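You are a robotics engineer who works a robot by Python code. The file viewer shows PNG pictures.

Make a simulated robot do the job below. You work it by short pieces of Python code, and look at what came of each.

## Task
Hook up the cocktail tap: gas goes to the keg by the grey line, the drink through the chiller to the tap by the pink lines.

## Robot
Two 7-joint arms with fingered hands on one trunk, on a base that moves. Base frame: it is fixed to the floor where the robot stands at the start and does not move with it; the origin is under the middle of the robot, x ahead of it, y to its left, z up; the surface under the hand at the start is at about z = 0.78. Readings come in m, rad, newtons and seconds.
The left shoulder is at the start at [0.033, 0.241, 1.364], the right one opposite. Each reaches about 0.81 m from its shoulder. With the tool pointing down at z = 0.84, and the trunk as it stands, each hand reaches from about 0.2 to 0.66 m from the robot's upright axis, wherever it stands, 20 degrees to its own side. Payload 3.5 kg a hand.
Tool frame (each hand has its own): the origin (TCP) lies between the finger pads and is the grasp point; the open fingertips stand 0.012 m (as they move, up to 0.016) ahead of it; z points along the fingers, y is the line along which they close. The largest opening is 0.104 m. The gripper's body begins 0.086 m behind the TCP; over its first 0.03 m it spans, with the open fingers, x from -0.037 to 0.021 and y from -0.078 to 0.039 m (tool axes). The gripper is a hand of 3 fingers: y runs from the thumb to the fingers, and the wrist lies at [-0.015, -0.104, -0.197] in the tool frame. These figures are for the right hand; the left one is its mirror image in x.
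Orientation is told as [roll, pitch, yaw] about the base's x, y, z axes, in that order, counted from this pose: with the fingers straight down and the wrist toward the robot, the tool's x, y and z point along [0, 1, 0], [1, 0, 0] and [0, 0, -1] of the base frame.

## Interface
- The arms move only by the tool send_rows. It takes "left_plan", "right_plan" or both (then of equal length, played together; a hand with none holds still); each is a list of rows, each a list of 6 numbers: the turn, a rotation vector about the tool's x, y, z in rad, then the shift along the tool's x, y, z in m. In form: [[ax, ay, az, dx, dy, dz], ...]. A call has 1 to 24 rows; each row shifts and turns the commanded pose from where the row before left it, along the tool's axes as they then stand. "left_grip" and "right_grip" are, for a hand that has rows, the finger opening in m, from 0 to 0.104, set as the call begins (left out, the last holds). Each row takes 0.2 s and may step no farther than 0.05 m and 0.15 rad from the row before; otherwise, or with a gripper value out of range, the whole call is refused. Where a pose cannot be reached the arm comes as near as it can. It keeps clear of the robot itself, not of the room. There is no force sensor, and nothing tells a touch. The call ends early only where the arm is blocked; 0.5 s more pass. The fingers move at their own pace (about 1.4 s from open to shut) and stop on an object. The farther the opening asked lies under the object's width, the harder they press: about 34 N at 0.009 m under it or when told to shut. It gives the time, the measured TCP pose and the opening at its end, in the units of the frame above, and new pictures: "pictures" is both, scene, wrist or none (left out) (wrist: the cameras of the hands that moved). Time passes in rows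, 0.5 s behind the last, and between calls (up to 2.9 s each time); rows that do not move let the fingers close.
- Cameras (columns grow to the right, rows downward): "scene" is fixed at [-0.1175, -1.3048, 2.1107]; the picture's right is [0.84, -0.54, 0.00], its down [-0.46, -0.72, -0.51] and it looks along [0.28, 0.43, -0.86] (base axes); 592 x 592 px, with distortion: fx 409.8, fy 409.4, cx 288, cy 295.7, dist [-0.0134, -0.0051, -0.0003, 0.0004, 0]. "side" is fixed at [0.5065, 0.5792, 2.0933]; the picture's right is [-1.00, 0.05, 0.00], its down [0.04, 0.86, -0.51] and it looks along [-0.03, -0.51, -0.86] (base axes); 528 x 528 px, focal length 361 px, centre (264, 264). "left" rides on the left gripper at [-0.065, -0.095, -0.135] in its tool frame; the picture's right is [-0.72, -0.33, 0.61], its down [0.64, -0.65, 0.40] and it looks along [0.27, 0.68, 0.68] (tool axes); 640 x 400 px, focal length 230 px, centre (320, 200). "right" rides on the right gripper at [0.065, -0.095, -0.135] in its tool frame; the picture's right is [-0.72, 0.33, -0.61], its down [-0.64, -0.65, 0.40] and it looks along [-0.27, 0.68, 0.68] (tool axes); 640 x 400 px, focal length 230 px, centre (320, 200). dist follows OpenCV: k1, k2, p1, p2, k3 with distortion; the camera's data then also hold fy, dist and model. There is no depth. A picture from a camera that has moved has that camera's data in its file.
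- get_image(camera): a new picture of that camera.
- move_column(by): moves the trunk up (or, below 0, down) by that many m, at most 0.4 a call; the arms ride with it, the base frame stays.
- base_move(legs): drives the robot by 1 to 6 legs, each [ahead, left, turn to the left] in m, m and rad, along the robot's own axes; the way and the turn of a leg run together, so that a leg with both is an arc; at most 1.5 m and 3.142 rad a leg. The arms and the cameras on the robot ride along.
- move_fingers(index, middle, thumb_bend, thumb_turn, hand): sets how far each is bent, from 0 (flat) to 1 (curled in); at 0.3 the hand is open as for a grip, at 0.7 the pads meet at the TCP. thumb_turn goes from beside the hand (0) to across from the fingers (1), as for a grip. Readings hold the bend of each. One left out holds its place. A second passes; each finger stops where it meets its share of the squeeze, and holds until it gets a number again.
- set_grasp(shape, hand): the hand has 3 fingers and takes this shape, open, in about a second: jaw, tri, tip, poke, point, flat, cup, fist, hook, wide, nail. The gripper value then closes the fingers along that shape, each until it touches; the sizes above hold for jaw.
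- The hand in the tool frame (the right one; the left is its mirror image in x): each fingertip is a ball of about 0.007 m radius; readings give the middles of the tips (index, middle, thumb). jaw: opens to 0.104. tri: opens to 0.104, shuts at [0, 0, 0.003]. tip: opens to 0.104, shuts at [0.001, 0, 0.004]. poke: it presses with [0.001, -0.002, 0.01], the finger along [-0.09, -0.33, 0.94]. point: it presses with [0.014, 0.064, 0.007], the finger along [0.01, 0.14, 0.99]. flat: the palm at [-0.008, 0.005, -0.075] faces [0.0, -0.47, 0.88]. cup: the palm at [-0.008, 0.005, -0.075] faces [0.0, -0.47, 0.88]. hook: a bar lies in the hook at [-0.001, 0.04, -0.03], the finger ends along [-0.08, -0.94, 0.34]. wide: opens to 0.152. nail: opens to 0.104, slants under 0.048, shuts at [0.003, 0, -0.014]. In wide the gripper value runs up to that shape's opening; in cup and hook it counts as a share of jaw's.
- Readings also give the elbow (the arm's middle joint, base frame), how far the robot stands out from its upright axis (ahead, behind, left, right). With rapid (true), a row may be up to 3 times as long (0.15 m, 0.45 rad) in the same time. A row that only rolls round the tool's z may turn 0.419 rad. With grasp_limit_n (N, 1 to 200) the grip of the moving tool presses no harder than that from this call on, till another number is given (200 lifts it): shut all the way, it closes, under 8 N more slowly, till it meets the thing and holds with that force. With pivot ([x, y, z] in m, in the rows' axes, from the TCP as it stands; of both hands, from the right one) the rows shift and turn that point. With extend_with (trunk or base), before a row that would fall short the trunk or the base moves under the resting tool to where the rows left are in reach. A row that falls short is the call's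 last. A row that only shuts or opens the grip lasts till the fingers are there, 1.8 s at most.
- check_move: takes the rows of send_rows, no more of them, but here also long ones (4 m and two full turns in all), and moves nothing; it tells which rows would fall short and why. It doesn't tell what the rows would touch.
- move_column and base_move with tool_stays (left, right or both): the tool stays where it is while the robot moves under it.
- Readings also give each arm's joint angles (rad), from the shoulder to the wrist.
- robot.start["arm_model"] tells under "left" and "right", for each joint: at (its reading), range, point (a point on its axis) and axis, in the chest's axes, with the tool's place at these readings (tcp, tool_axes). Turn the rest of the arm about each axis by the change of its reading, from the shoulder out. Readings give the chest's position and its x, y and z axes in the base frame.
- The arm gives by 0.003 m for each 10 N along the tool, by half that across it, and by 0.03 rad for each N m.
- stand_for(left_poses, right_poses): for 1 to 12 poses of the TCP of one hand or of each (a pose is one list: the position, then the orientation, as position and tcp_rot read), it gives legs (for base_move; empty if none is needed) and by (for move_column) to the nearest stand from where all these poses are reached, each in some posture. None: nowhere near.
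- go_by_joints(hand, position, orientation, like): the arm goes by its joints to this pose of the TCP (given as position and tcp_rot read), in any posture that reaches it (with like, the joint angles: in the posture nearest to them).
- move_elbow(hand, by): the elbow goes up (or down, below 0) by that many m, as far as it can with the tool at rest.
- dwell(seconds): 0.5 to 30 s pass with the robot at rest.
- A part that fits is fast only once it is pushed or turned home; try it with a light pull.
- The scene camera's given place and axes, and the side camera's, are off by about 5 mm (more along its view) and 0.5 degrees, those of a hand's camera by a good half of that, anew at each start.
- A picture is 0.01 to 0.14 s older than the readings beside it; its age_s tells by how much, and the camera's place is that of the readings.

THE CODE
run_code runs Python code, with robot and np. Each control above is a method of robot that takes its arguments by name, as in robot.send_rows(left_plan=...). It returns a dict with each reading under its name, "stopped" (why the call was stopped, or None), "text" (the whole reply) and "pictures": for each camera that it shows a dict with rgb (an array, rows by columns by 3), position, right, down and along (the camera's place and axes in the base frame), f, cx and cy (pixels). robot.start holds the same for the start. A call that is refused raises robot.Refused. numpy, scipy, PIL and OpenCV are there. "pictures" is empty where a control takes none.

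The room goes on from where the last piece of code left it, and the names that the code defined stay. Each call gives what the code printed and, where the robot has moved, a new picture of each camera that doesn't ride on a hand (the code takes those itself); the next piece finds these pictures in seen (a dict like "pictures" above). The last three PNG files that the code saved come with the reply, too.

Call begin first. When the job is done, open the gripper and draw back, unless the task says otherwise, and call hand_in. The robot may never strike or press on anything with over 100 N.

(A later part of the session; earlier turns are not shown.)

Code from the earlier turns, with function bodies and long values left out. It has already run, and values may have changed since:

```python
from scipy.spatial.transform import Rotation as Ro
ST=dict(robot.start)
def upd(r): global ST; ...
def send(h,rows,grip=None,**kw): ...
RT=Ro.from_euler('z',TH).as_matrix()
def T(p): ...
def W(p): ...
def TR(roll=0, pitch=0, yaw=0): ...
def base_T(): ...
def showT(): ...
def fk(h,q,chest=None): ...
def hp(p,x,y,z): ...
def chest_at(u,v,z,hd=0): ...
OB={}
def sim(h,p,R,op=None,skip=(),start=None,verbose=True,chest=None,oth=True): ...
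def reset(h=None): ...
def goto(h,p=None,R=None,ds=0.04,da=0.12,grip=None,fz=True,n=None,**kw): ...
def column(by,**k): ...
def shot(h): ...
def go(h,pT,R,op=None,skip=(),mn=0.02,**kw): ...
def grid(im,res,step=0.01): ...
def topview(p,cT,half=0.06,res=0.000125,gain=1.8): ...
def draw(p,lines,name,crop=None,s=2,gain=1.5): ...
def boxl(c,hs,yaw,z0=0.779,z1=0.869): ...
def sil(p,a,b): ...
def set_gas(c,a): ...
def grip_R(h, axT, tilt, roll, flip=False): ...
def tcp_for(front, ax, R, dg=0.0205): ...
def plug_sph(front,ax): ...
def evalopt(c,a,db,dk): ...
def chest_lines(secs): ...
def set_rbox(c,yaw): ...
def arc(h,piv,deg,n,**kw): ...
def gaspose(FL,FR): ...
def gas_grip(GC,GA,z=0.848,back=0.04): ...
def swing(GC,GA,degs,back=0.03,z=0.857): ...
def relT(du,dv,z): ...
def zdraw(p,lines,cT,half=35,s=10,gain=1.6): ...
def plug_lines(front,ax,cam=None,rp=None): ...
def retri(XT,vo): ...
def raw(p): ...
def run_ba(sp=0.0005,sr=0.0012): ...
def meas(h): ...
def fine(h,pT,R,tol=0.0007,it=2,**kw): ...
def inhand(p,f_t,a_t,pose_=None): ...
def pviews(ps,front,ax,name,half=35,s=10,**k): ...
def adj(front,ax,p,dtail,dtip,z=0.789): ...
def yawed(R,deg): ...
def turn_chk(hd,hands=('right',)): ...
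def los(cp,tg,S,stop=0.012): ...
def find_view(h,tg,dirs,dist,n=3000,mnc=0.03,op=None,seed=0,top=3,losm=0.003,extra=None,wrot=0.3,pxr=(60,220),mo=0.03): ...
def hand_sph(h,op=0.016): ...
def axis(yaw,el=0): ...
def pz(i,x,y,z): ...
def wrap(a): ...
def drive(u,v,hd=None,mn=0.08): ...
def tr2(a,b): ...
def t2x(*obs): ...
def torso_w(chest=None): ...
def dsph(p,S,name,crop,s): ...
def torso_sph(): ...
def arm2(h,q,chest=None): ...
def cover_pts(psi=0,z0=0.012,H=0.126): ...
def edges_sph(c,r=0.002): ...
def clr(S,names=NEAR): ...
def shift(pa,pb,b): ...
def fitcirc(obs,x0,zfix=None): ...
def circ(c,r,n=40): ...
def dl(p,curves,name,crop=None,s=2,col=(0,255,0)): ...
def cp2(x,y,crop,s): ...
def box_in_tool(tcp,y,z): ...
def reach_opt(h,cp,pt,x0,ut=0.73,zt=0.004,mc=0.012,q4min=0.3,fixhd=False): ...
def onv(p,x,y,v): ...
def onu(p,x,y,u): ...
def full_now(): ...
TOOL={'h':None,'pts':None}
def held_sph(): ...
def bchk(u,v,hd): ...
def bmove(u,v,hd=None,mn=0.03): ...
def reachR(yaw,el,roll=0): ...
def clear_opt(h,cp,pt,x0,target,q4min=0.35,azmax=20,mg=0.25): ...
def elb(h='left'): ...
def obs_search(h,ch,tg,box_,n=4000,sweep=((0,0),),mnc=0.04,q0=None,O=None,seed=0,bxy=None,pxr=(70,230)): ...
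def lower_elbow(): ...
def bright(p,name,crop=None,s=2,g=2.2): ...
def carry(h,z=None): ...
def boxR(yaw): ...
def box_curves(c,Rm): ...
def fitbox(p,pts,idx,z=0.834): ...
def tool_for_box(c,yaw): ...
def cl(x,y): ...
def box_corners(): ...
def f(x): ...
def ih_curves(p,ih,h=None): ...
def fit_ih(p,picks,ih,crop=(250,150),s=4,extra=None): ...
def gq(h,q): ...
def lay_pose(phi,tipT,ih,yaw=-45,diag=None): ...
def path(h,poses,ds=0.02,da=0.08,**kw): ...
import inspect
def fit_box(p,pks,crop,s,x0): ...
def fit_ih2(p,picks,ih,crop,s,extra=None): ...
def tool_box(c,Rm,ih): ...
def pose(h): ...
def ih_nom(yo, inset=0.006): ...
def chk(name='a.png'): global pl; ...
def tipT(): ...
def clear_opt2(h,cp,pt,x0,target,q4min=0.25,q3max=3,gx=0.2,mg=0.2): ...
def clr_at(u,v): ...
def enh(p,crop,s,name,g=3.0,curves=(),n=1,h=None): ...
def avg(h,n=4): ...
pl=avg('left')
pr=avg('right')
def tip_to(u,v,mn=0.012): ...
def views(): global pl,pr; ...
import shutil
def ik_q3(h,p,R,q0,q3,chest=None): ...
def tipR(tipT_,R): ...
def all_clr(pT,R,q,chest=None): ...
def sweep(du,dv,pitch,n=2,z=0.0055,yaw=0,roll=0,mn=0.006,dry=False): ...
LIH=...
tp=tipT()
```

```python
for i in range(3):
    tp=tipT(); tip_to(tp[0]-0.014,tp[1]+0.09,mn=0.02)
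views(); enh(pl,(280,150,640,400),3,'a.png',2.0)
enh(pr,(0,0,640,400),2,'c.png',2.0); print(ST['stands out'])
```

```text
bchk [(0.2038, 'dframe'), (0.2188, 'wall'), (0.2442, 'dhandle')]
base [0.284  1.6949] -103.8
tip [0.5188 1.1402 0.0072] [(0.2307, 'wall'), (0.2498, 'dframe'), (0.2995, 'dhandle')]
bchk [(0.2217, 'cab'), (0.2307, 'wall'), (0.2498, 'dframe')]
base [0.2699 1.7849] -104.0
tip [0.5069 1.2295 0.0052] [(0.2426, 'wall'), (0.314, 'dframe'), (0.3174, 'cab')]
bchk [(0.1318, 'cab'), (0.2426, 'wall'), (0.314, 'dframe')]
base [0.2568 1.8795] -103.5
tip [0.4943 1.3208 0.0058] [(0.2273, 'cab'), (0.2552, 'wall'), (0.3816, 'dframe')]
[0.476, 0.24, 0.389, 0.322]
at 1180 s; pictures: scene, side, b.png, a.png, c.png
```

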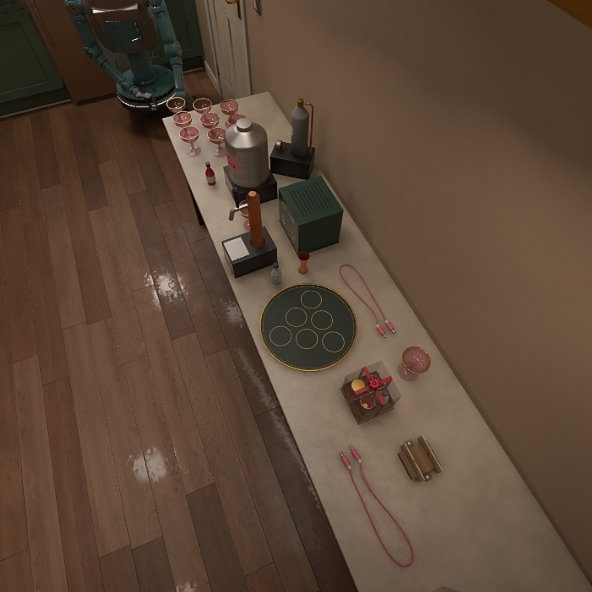

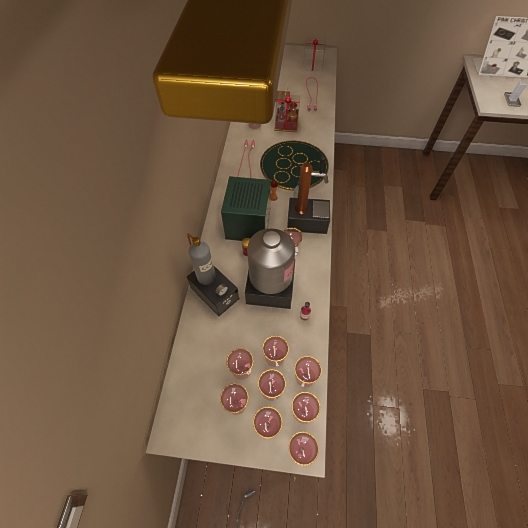

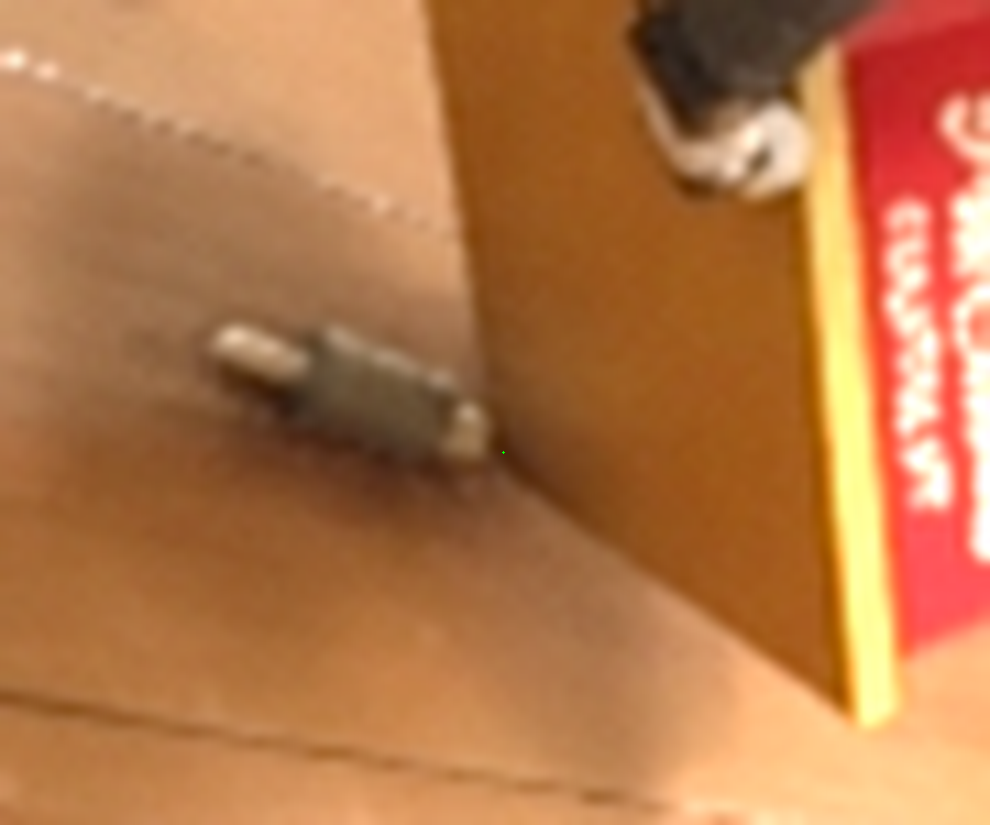

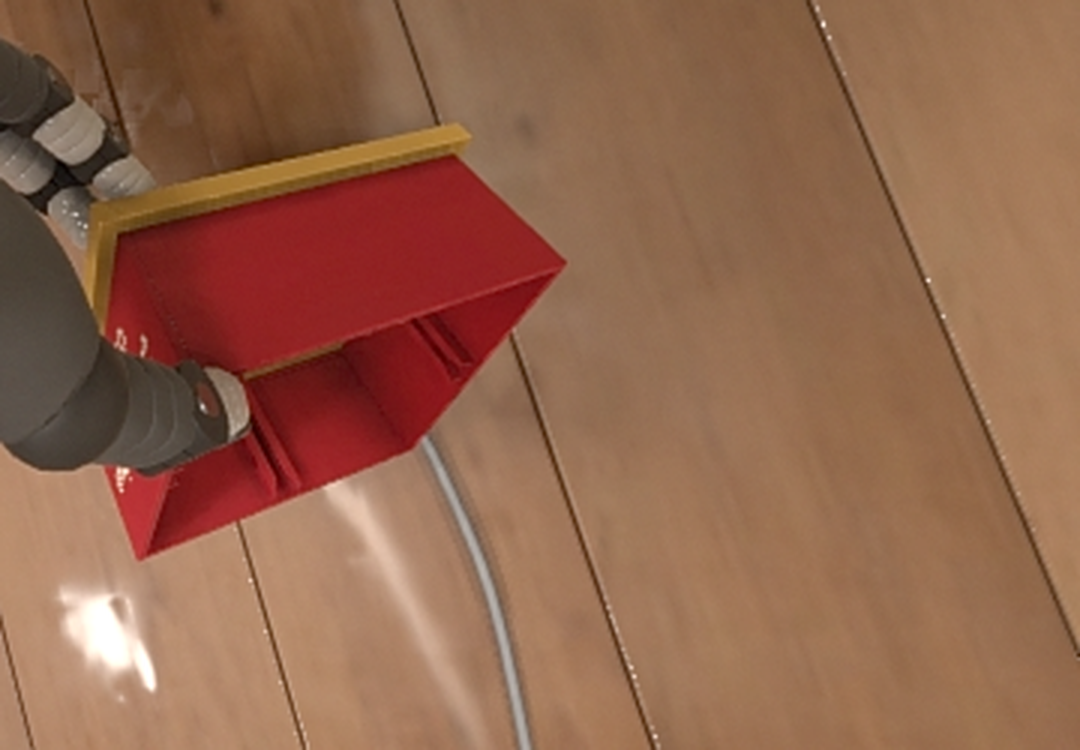

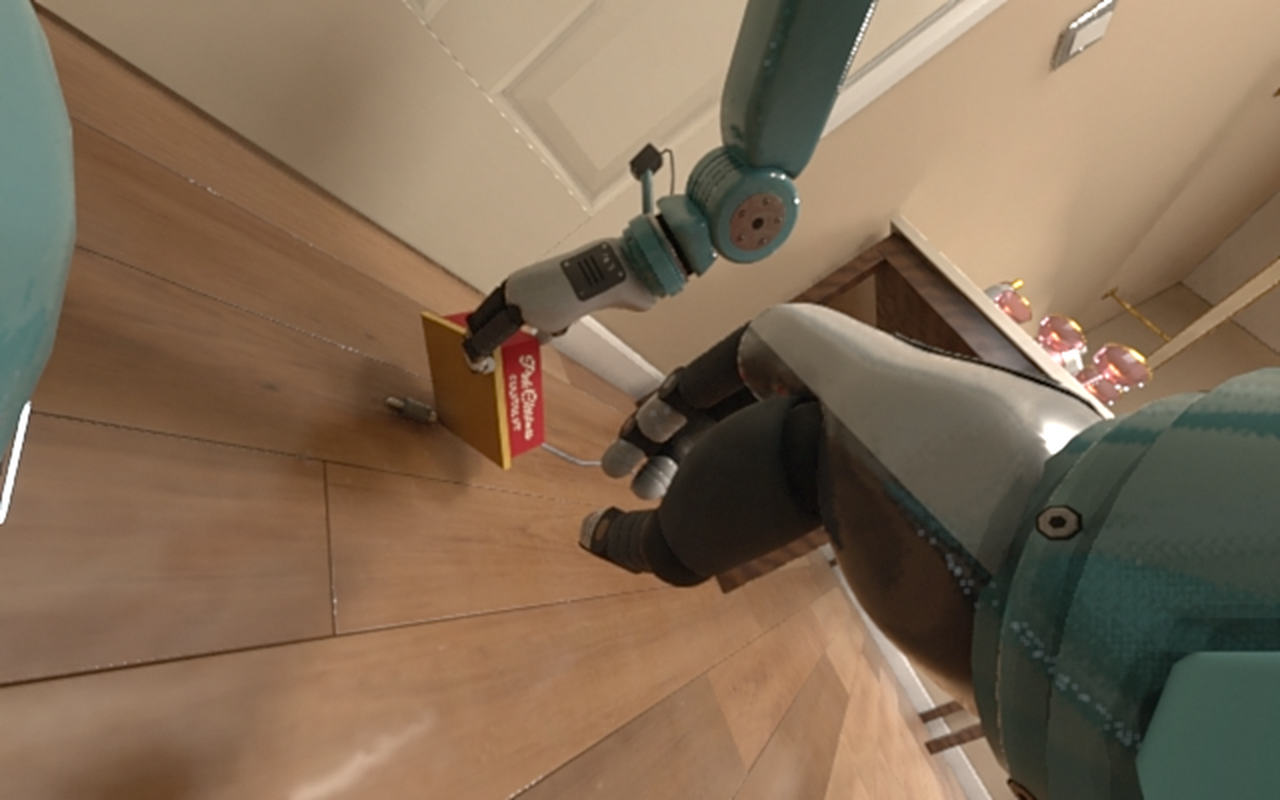

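```python
sweep(0,-0.012,0,z=0.02,n=2)
reset(); p_,R_=pose('left')
path('left',[(T(p_)+[-0.02,0,0.14],R_)],0.015,0.05)
upd(robot.dwell(seconds=0.5))
pl=avg('left',2); enh(pl,(0,0,640,400),2,'a.png',1.6,ih_curves(pl,LIH))
pr=avg('right',2); enh(pr,(0,0,640,400),2,'b.png',1.6)
```

```text
pred 0.0 [ 0.65  0.24 -0.44  0.73  0.41 -0.9  -2.39] ((0.2552, 'wall'), (0.2736, 'wall')) x [-0.92 -0.38 -0.05]
left T [0.4639 1.3675 0.1808] err mm [ 0.3 -1.5  1.8] rot [0. 0. 0.] q [0.627, 0.206, -0.318, 0.75, 0.328, -0.934, -2.433]
tip [0.4948 1.3073 0.0217] [(0.2273, 'cab'), (0.2547, 'wall'), (0.3727, 'dframe')]
left T [0.4449 1.3663 0.3216] err mm [ 0.8 -1.2  0.9] rot [-0. -0.  2.] q [0.391, 0.349, -0.281, 1.618, 0.333, -1.511, -2.225]
at 1184 s; pictures: scene, side, a.png, b.png
```

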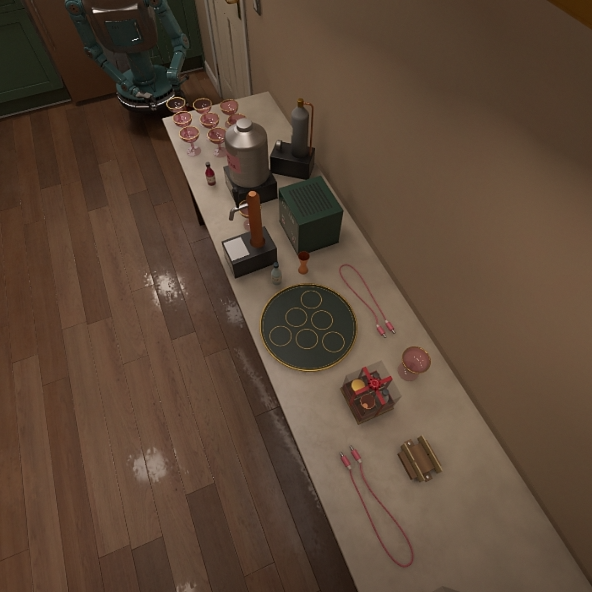

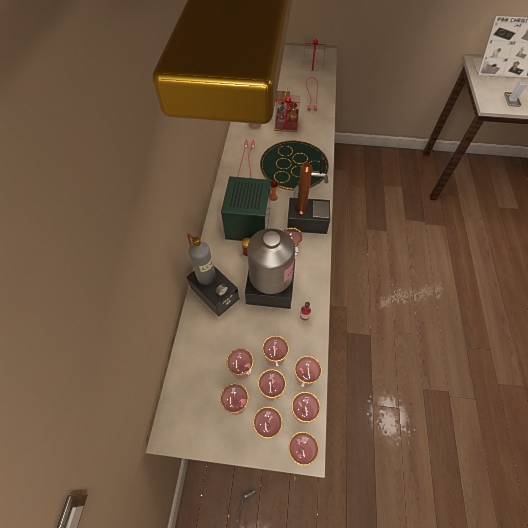

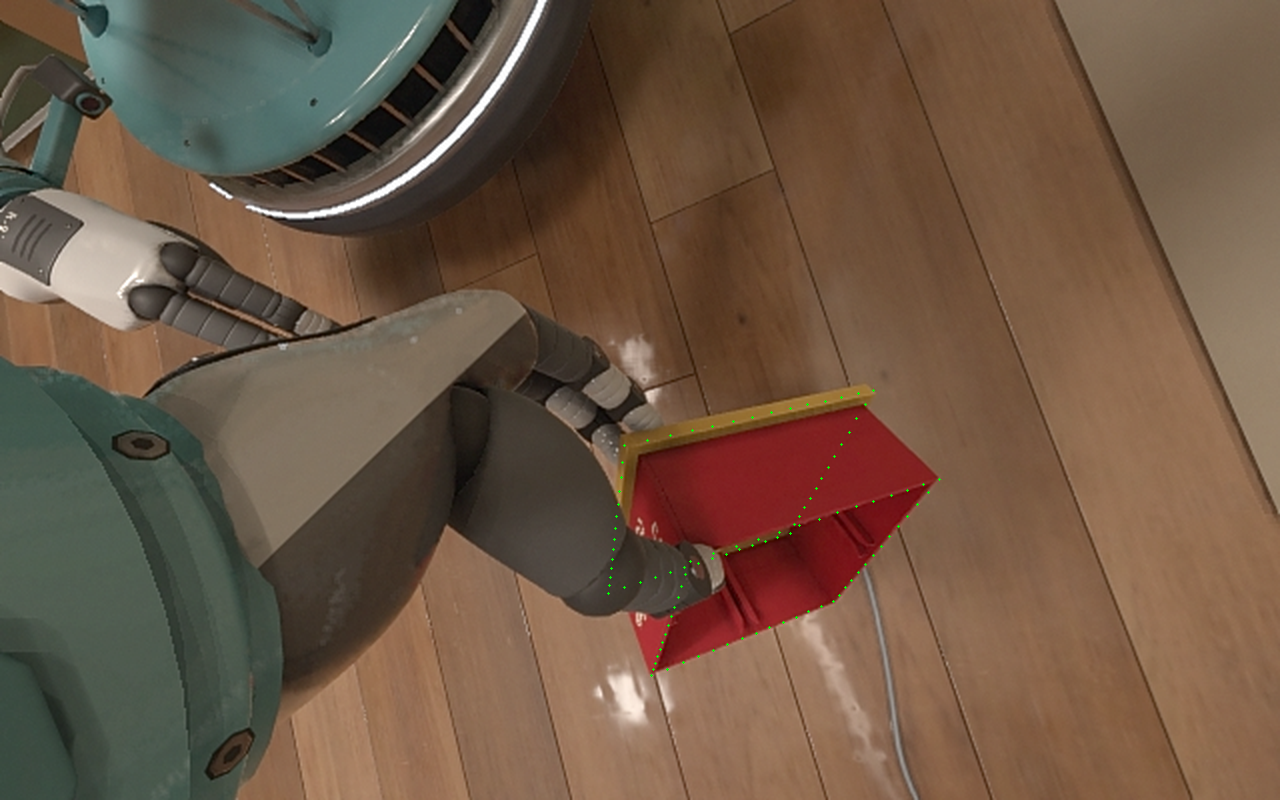

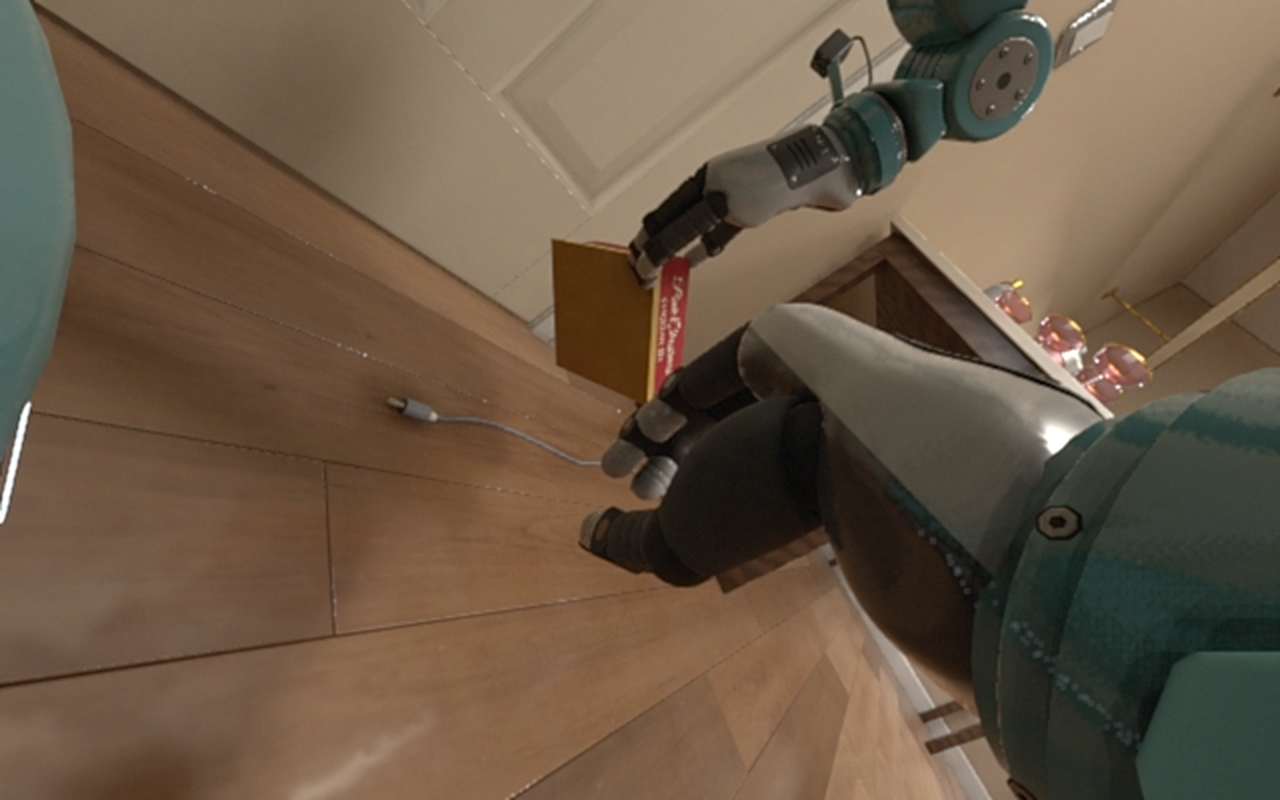

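```python
print(hp(pr,392,402,0.009),hp(pr,437,419,0.009),hp(pr,490,424,0.0025),hp(pr,600,464,0.0025),hp(pl,866,572,0.0025),hp(pl,915,795,0.0025))
OB['line']=('b',np.array([0.55,1.04,0.05]),np.array([0.08,0.36,0.05]),0.0)
column(0.366); showT()
bmove(0.13,1.52,None,mn=0.03)
chk('a.png')
```

```text
[0.4963 1.3815 0.009 ] [0.4915 1.3267 0.009 ] [0.5165 1.2312 0.0025] [0.5067 0.961  0.0025] [0.5245 1.2119 0.0025] [0.5036 1.0084 0.0025]
chest [0.2499 1.8467 1.2728] None
left T [0.4431 1.3673 0.684 ] rpy [ -3.8  32.5 110.6] open 0.0473 q [0.567, 0.353, -0.686, 0.942, 0.635, -1.3, -2.215] elb [0.5278 1.6023 1.0276]
right T [0.2415 1.5074 0.6318] rpy [-11.  -25.7 -36.8] open 0.0142 q [0.351, -0.066, -1.005, 0.524, -0.218, 0.4, 0.18] elb [0.0313 1.78   0.9874]
base (array([0.2568, 1.8799]), -1.8070000000000002) chest [0.2499 1.8467 1.2728] t 1189.3
bchk [(0.1176, 'line'), (0.1271, 'cab'), (0.2306, 'wall')]
base [0.1271 1.5105] -103.4
0.0473 [[-0.0057, 0.0311, 0.0038], [0.0107, 0.0316, 0.0027], [-0.0004, -0.0324, 0.0029]]
at 1193 s; pictures: scene, side, a.png
```

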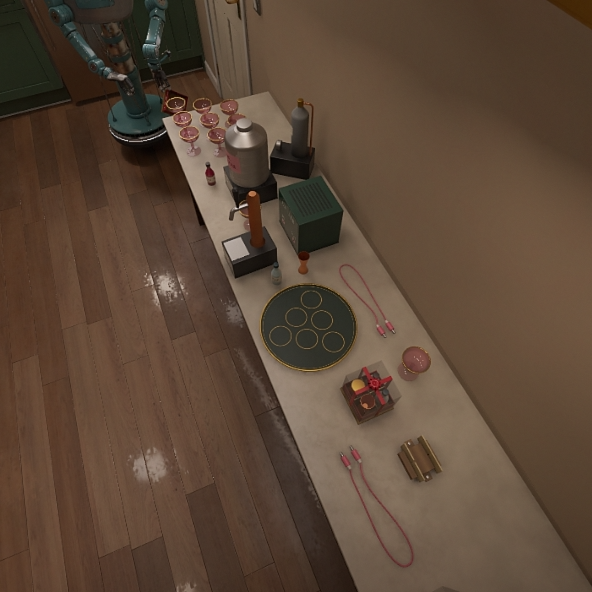

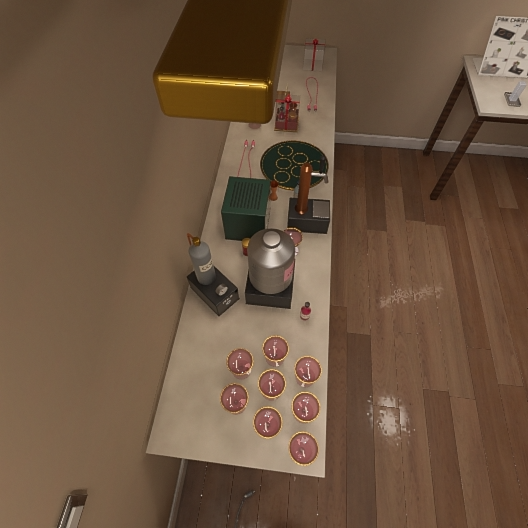

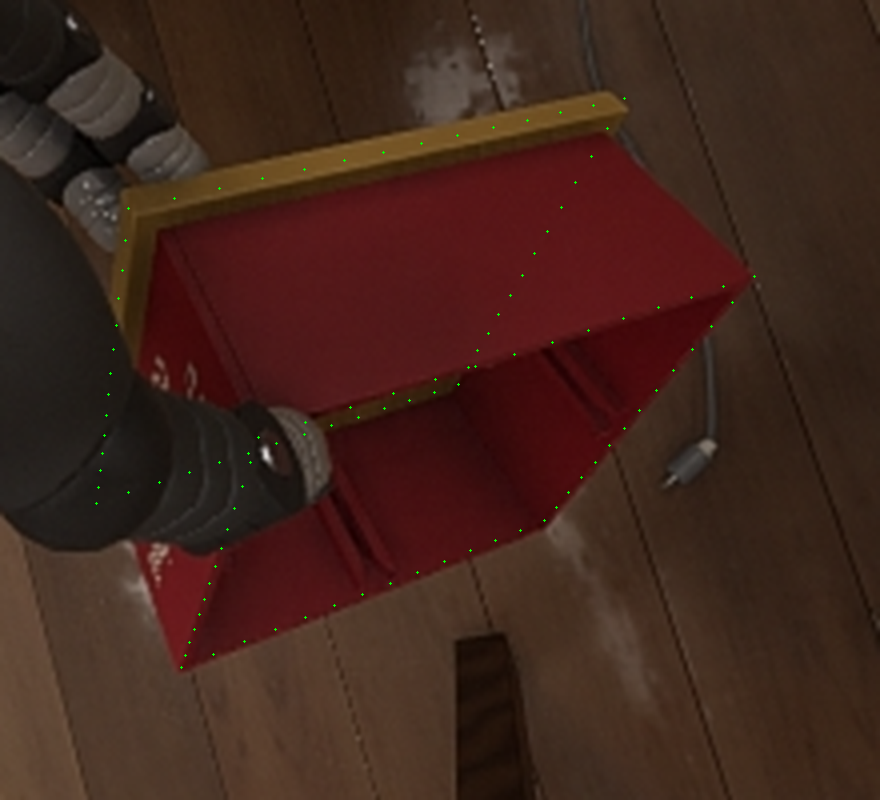

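```python
print(hp(pl,*cp2(667,485,(280,170),4),0.009),hp(pl,*cp2(712,442,(280,170),4),0.009))
cF=np.array([0.60,0.577,0.782]); pF_,RF_=tool_box(cF,boxR(-26),LIH); print(pF_)
(u0,v0),h0=base_T(); off=np.array([u0-0.17,v0-1.25,0.03])
E,c,po,q=sim('left',W(pF_+off),RF_); reset('left')
assert E<0.003 and c>0.04
path('left',[(pF_+off,RF_)],0.015,0.05)
chk('a.png'); print(clr_at(0.17,1.25))
```

```text
[0.455  0.7021 0.009 ] [0.4974 0.729  0.009 ]
[0.5738 0.6532 0.8061]
sim left ikerr 0.0000 [(0.1563, 'a:dhandle'), (0.1922, 'h:dhandle'), (0.2136, 'a:wall'), (0.2376, 'h:dframe')] other 0.168 q [ 0.12  0.83 -0.5   1.48 -0.28 -0.79 -1.64]
left T [0.5322 0.9143 0.8365] err mm [1.3 0.8 0.4] rot [-3. -5. -0.] q [0.131, 0.841, -0.52, 1.475, -0.281, -0.789, -1.613]
0.0479 [[-0.0057, 0.0311, 0.0038], [0.0107, 0.0316, 0.0027], [-0.0004, -0.0331, 0.0033]]
[(0.0259, 'table'), (0.0444, 'g4'), (0.0523, 'apron')]
at 1198 s; pictures: scene, side, a.png
```

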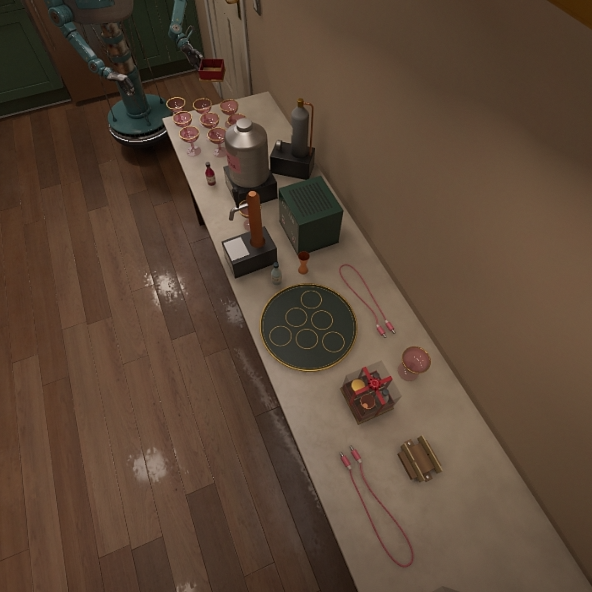

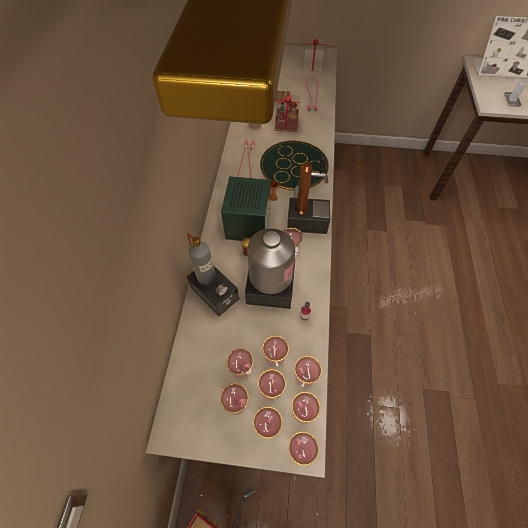

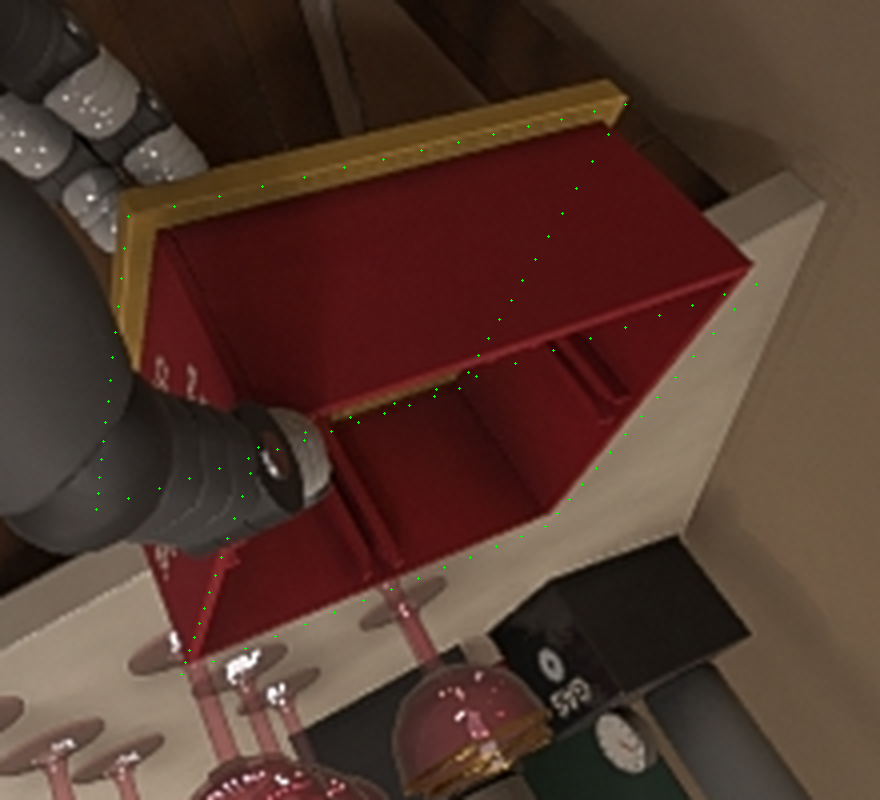

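```python
OB['line']=('b',np.array([0.515,1.04,0.05]),np.array([0.065,0.36,0.05]),0.0)
LIH=fit_ih2(pl,dict(rA=(754,264),rF=(552,513),rB=(189,663),pA0=(607,78),pN0=(122,190),wN=(158,231),wA=(603,121)),LIH,(280,170),4)
pF_,RF_=tool_box(cF,boxR(-26),LIH)
bmove(0.165,1.25,None,mn=0.018)
path('left',[(pF_+[0,0,0.008],RF_),(pF_+[0,0,-0.0005],RF_)],0.005,0.03)
chk('a.png'); t,R=pl['tool']
print(np.array([T(t+R@(LIH[0]+LIH[1]@c_)) for c_ in box_corners()[4:]]))
send('left',[[0,0,0,0,0,0]]*2,grip=0.08,grasp_limit_n=20); TOOL['pts']=None
upd(robot.dwell(seconds=0.5))
send('left',[[0,0,0,0,0,-0.012]]*5); reset()
pl=shot('left'); dl(pl,box_curves(cF,boxR(-26)),'b.png',(280,170,500,370),4)
```

```text
res [ 0.3  0.9 -0.1 -0.   0.6  0.1  0.7  0.3 -0.   0.6 -0.  -1.1 -1.3 -0.9] drot deg [-0.2 -0.9 -0.4] tip [0.0011 0.0311 0.1713] reach 0.393
rN [-0.0004 -0.0294  0.0008]
pN0 [ 0.0007  0.0248 -0.0096]
bchk [(0.0259, 'table'), (0.042, 'g4'), (0.042, 'line')]
base [0.1633 1.2537] -104.0
left T [0.572  0.655  0.8068] err mm [-1.6  0.6  0.2] rot [-5. -3.  9.] q [0.136, 0.789, -0.524, 1.342, -0.372, -0.696, -1.557]
0.0479 [[-0.0057, 0.0311, 0.0038], [0.0107, 0.0316, 0.0027], [-0.0004, -0.0331, 0.0033]]
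[[0.6857 0.6064 0.7828]
 [0.5704 0.6619 0.7823]
 [0.5149 0.5465 0.7825]
 [0.6303 0.491  0.783 ]]
at 1206 s; pictures: scene, side, a.png, b.png
```

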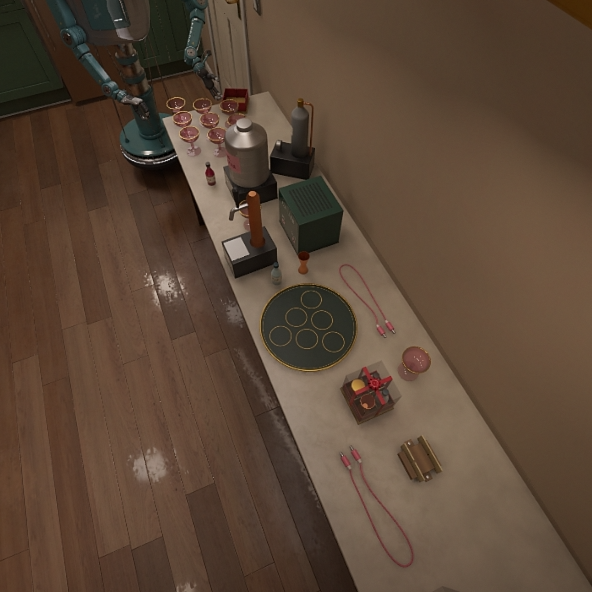

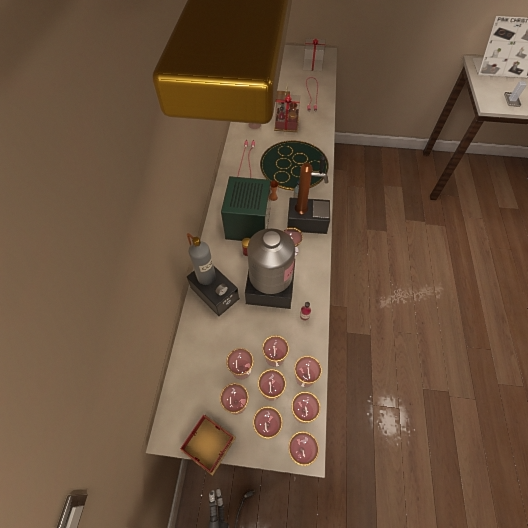

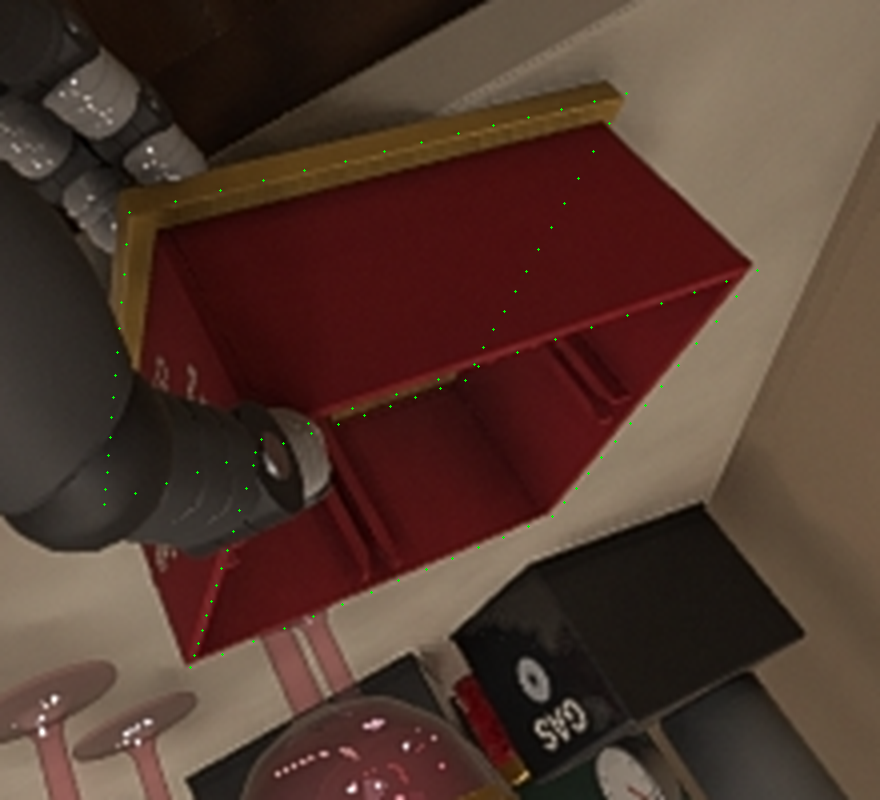

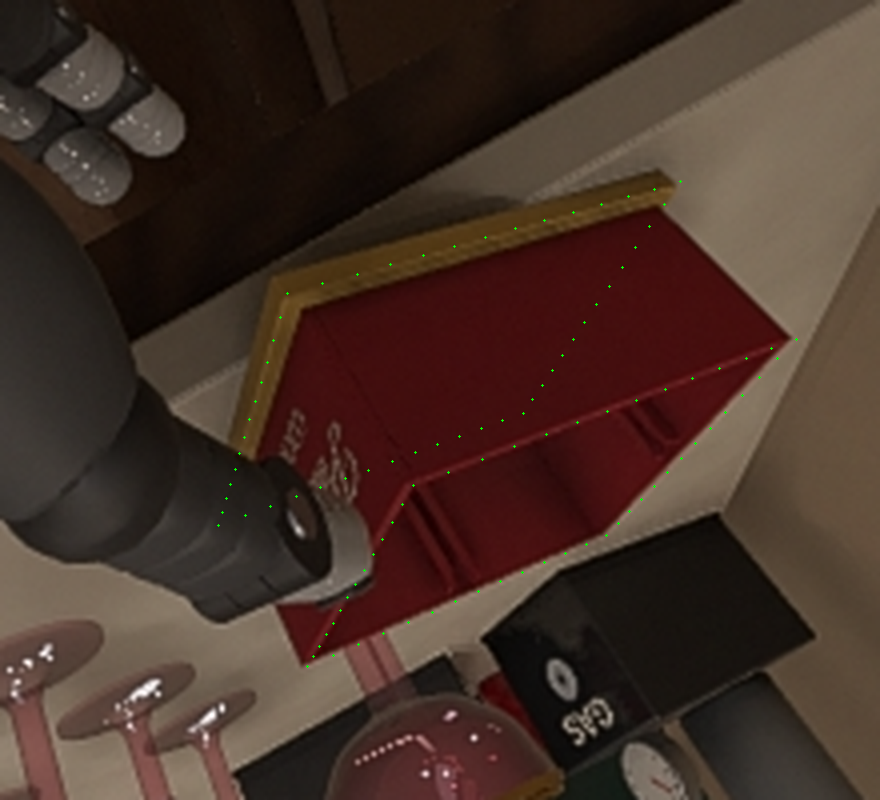

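```python
OB['rbox']=('b',np.array([0.60,0.577,0.807]),np.array([0.064,0.064,0.0275]),np.radians(-26))
ch0=chest_at(0,0,0.9055,0)
qs=np.array([0.4,0.1,0,0.2,0,0,0]); pts=fk('right',qs,ch0)[2]
print('shoulder',T(pts[1]),'len',np.linalg.norm(pts[5]-pts[1]),T(pts[5]),T(pts[6]))
for q4 in (0.03,0.18,0.3,0.45):
    q_=qs.copy(); q_[3]=q4; pts=fk('right',q_,ch0)[2]; print(q4,np.linalg.norm(pts[5]-pts[1]).round(4))
def glass_pose(edgeT,tilt,yaw,L=0.1,roll=0):
    R=TR(0,0,yaw)@Ro.from_rotvec([np.radians(tilt),0,0]).as_matrix()
    return np.array(edgeT)-RT.T@R@np.array([0,0.035,L]),R
sh=T(fk('right',qs,ch0)[2][1])
for L in (0.0995,0.104):
  for tilt in (0,5,10,15,20,25):
    pT,R=glass_pose([0,0,0.0],tilt,0,L); w=pT+RT.T@R@np.array([-0.015,-0.1045,-0.1973])
    print(L,tilt,'y',T(R[:,1]).round(2),'wrist',w.round(4),'radius',np.sqrt(max(0,0.5855**2-(sh[2]-w[2])**2)).round(3))
```

```text
shoulder [ 0.19   -0.2405  0.896 ] len 0.582815770821258 [ 0.1924 -0.2985  0.3161] [ 0.1983 -0.3038  0.2618]
0.03 0.5808
0.18 0.5828
0.3 0.5821
0.45 0.5782
0.0995 0 y [ 1. -0.  0.] wrist [-0.1395 -0.015   0.2968] radius 0.0
0.0995 5 y [ 1.   -0.   -0.09] wrist [-0.1131 -0.015   0.3078] radius 0.0
0.0995 10 y [ 0.98  0.   -0.17] wrist [-0.0858 -0.015   0.3165] radius 0.083
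0.0995 15 y [ 0.97 -0.   -0.26] wrist [-0.0579 -0.015   0.3228] radius 0.119
0.0995 20 y [ 0.94  0.   -0.34] wrist [-0.0296 -0.015   0.3266] radius 0.136
0.0995 25 y [ 0.91 -0.   -0.42] wrist [-0.001  -0.015   0.3279] radius 0.142
0.104 0 y [ 1. -0.  0.] wrist [-0.1395 -0.015   0.3013] radius 0.0
0.104 5 y [ 1.   -0.   -0.09] wrist [-0.1127 -0.015   0.3123] radius 0.045
0.104 10 y [ 0.98  0.   -0.17] wrist [-0.0851 -0.015   0.3209] radius 0.11
0.104 15 y [ 0.97 -0.   -0.26] wrist [-0.0568 -0.015   0.3271] radius 0.138
0.104 20 y [ 0.94  0.   -0.34] wrist [-0.028  -0.015   0.3308] radius 0.153
0.104 25 y [ 0.91 -0.   -0.42] wrist [ 0.0009 -0.015   0.332 ] radius 0.157
at 1206 s; pictures: none, as the robot has not moved
```

```python
bmove(-0.15,1.35,None,mn=0.02)
carry('right'); carry('left')
showT()
```

```text
bchk [(0.0433, 'rbox'), (0.0437, 'line'), (0.0707, 'table')]
base [-0.1451  1.349 ] -104.5
gj right [ 0.21  0.22 -0.16  2.28  0.11 -1.46  0.21] 0.0000
joint path (0.4697, 'table')
None
gj left [ 0.21  0.21 -0.18  2.27  0.09 -1.46  0.21] 0.0000
joint path (0.1585, 'table')
None
left T [-0.0693  0.8441  0.9912] rpy [  -0.1  -15.  -109.2] open 0.0811 q [0.213, 0.209, -0.183, 2.278, 0.086, -1.464, 0.218] elb [0.1149 1.1637 0.9814]
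right T [-0.4547  0.9438  0.9919] rpy [  0.1 -15.1 -99.2] open 0.0142 q [0.206, 0.232, -0.162, 2.278, 0.117, -1.45, 0.211] elb [-0.4661  1.3139  0.9823]
base (array([-0.1455,  1.3492]), -1.8230000000000002) chest [-0.1493  1.3221  1.2719] t 1214.9
at 1215 s; pictures: scene, side
```

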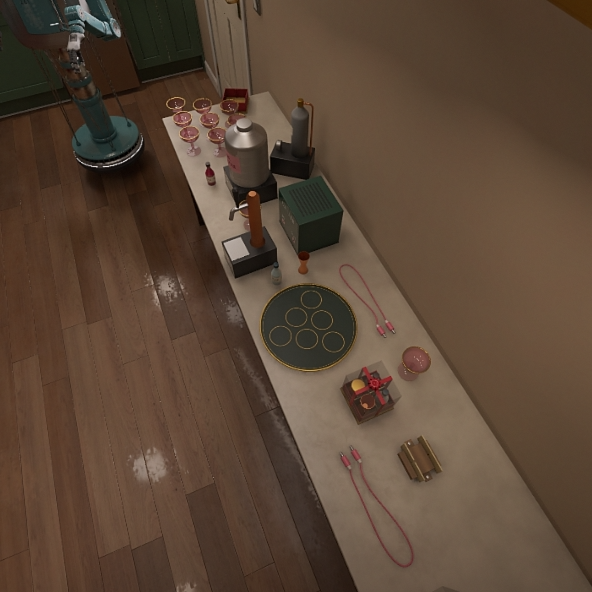

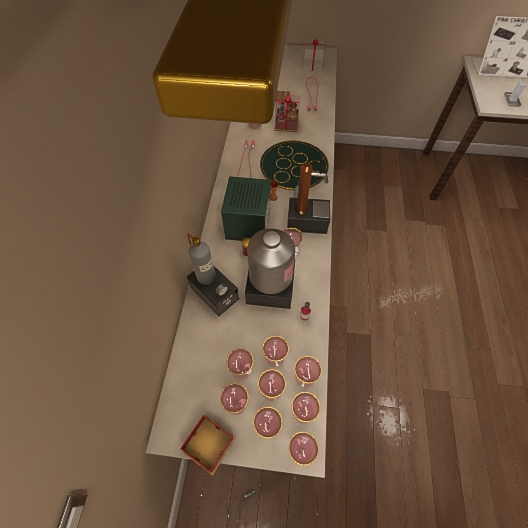

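```python
bmove(-0.42,1.3,None,mn=0.05)
bmove(-0.42,0.0,0,mn=0.05)
column(1.3-ST['chest position'][2])
go('left',relT(0.33,0.27,1.05),TR(0,-15,-10))
go('right',relT(0.42,-0.213,1.03),TR(0,0,0),op=0.104)
bmove(-0.12,0.0,0,mn=0.03)
go('right',[0.3965,-0.2132,0.96],TR(0,0,0))
upd(robot.dwell(seconds=0.5)); pr=shot('right')
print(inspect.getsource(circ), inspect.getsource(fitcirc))
dl(pr,[circ([0.3965,-0.2132,0.885],0.044),circ([0.3965,-0.2132,0.782],0.035)],'a.png',(120,120,420,400),3)
```

```text
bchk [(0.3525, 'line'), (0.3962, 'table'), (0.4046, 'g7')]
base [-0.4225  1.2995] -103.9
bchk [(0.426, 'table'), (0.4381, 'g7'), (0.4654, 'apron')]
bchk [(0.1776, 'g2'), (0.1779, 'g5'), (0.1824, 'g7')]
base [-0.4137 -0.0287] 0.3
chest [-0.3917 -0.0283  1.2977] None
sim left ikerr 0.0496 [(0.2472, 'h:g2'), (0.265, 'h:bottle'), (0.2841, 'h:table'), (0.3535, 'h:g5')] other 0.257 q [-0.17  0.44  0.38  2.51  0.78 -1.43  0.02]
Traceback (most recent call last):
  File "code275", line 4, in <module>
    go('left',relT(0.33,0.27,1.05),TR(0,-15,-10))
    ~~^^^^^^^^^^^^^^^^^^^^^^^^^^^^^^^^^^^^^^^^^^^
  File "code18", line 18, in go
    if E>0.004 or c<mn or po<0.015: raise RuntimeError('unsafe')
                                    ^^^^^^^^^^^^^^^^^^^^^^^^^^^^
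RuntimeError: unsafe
at 1230 s; pictures: scene, side
```

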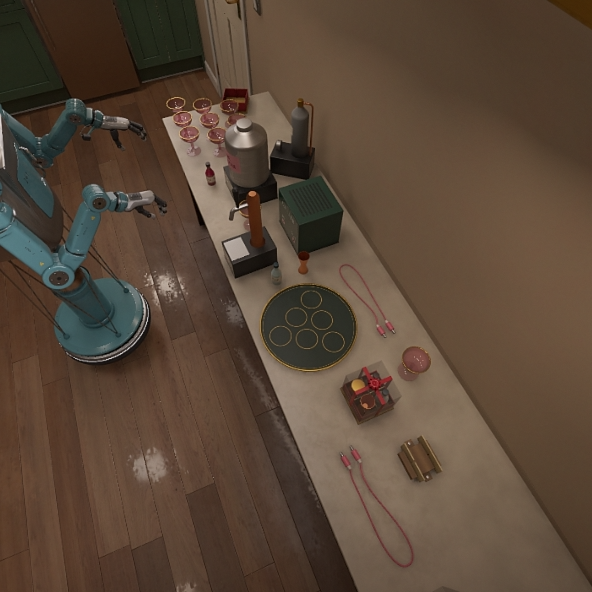

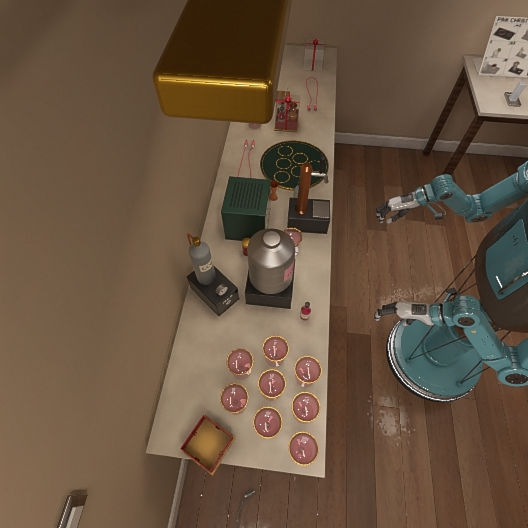

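```python
bmove(-0.12,0.0,0,mn=0.03)
go('right',[0.3965,-0.2132,0.96],TR(0,0,0),op=0.104)
upd(robot.dwell(seconds=0.5)); pr=shot('right')
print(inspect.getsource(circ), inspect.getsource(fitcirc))
dl(pr,[circ([0.3965,-0.2132,0.885],0.044),circ([0.3965,-0.2132,0.782],0.035)],'a.png',(120,120,420,400),3)
```

```text
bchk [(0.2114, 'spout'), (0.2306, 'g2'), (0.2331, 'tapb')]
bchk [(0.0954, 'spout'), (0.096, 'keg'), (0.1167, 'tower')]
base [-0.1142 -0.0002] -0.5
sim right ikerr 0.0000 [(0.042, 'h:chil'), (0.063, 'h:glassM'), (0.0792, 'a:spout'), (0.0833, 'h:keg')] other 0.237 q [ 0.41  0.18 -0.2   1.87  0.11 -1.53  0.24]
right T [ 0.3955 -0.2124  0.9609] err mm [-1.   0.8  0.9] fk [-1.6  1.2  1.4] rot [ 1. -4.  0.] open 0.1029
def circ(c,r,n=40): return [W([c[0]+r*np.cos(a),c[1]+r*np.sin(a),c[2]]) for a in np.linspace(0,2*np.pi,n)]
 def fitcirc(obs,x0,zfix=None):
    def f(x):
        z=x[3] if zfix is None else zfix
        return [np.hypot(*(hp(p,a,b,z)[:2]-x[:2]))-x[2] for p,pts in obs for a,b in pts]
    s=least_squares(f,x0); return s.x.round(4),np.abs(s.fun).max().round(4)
at 1235 s; pictures: scene, side, a.png
```

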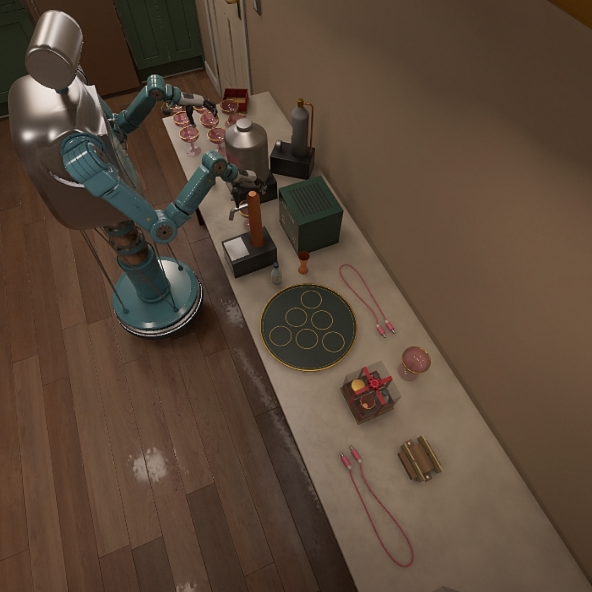

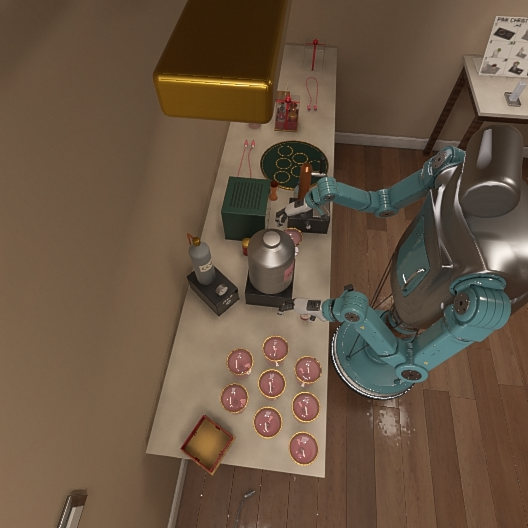

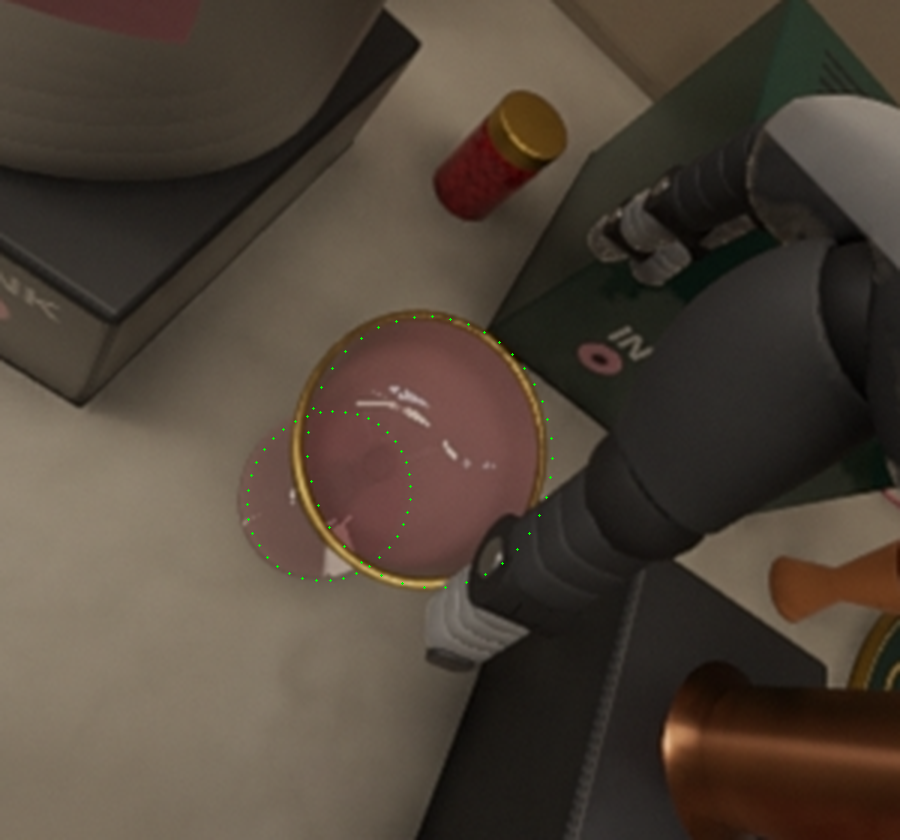

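```python
P_=[cp2(x,y,(120,120),3) for x,y in [(420,310),(345,337),(300,400),(293,460),(320,535),(375,578),(425,588),(545,490),(549,440),(520,360),(470,320)]]
gx,_=fitcirc([(pr,P_)],[0.3965,-0.2132,0.044],0.885); print(gx,_)
GM1=gx[:2].copy()
pg=np.array([gx[0],gx[1]+0.001,0.882])
go('right',pg+[0,0,0.03],TR(0,0,0),skip=('glassM',)); fine('right') if False else None
goto('right',W(pg),TR(0,0,0),ds=0.008)
upd(robot.dwell(seconds=0.5)); print(T(pose('right')[0])-pg)
pr=shot('right'); dl(pr,[circ([*gx[:2],0.885],0.044)],'a.png',(120,120,420,400),3)
```

```text
[ 0.3961 -0.2108  0.0455] 0.0005
sim right ikerr 0.0000 [(0.0425, 'h:chil'), (0.0788, 'a:spout'), (0.0814, 'h:keg'), (0.0822, 'h:jar')] other 0.245 q [ 0.35  0.22 -0.26  1.77  0.11 -1.37  0.3 ]
right T [ 0.3975 -0.2096  0.9114] err mm [ 1.4  0.2 -0.6] fk [-0.9  0.1 -1.6] rot [-0.  1.  0.] open 0.1029
right T [ 0.3957 -0.2106  0.8815] err mm [-0.4 -0.8 -0.5] fk [-1.3 -1.5  0.3] rot [-0.  1.  0.] open 0.1029
[-0.0005 -0.0008 -0.0005]
at 1238 s; pictures: scene, side, a.png
```

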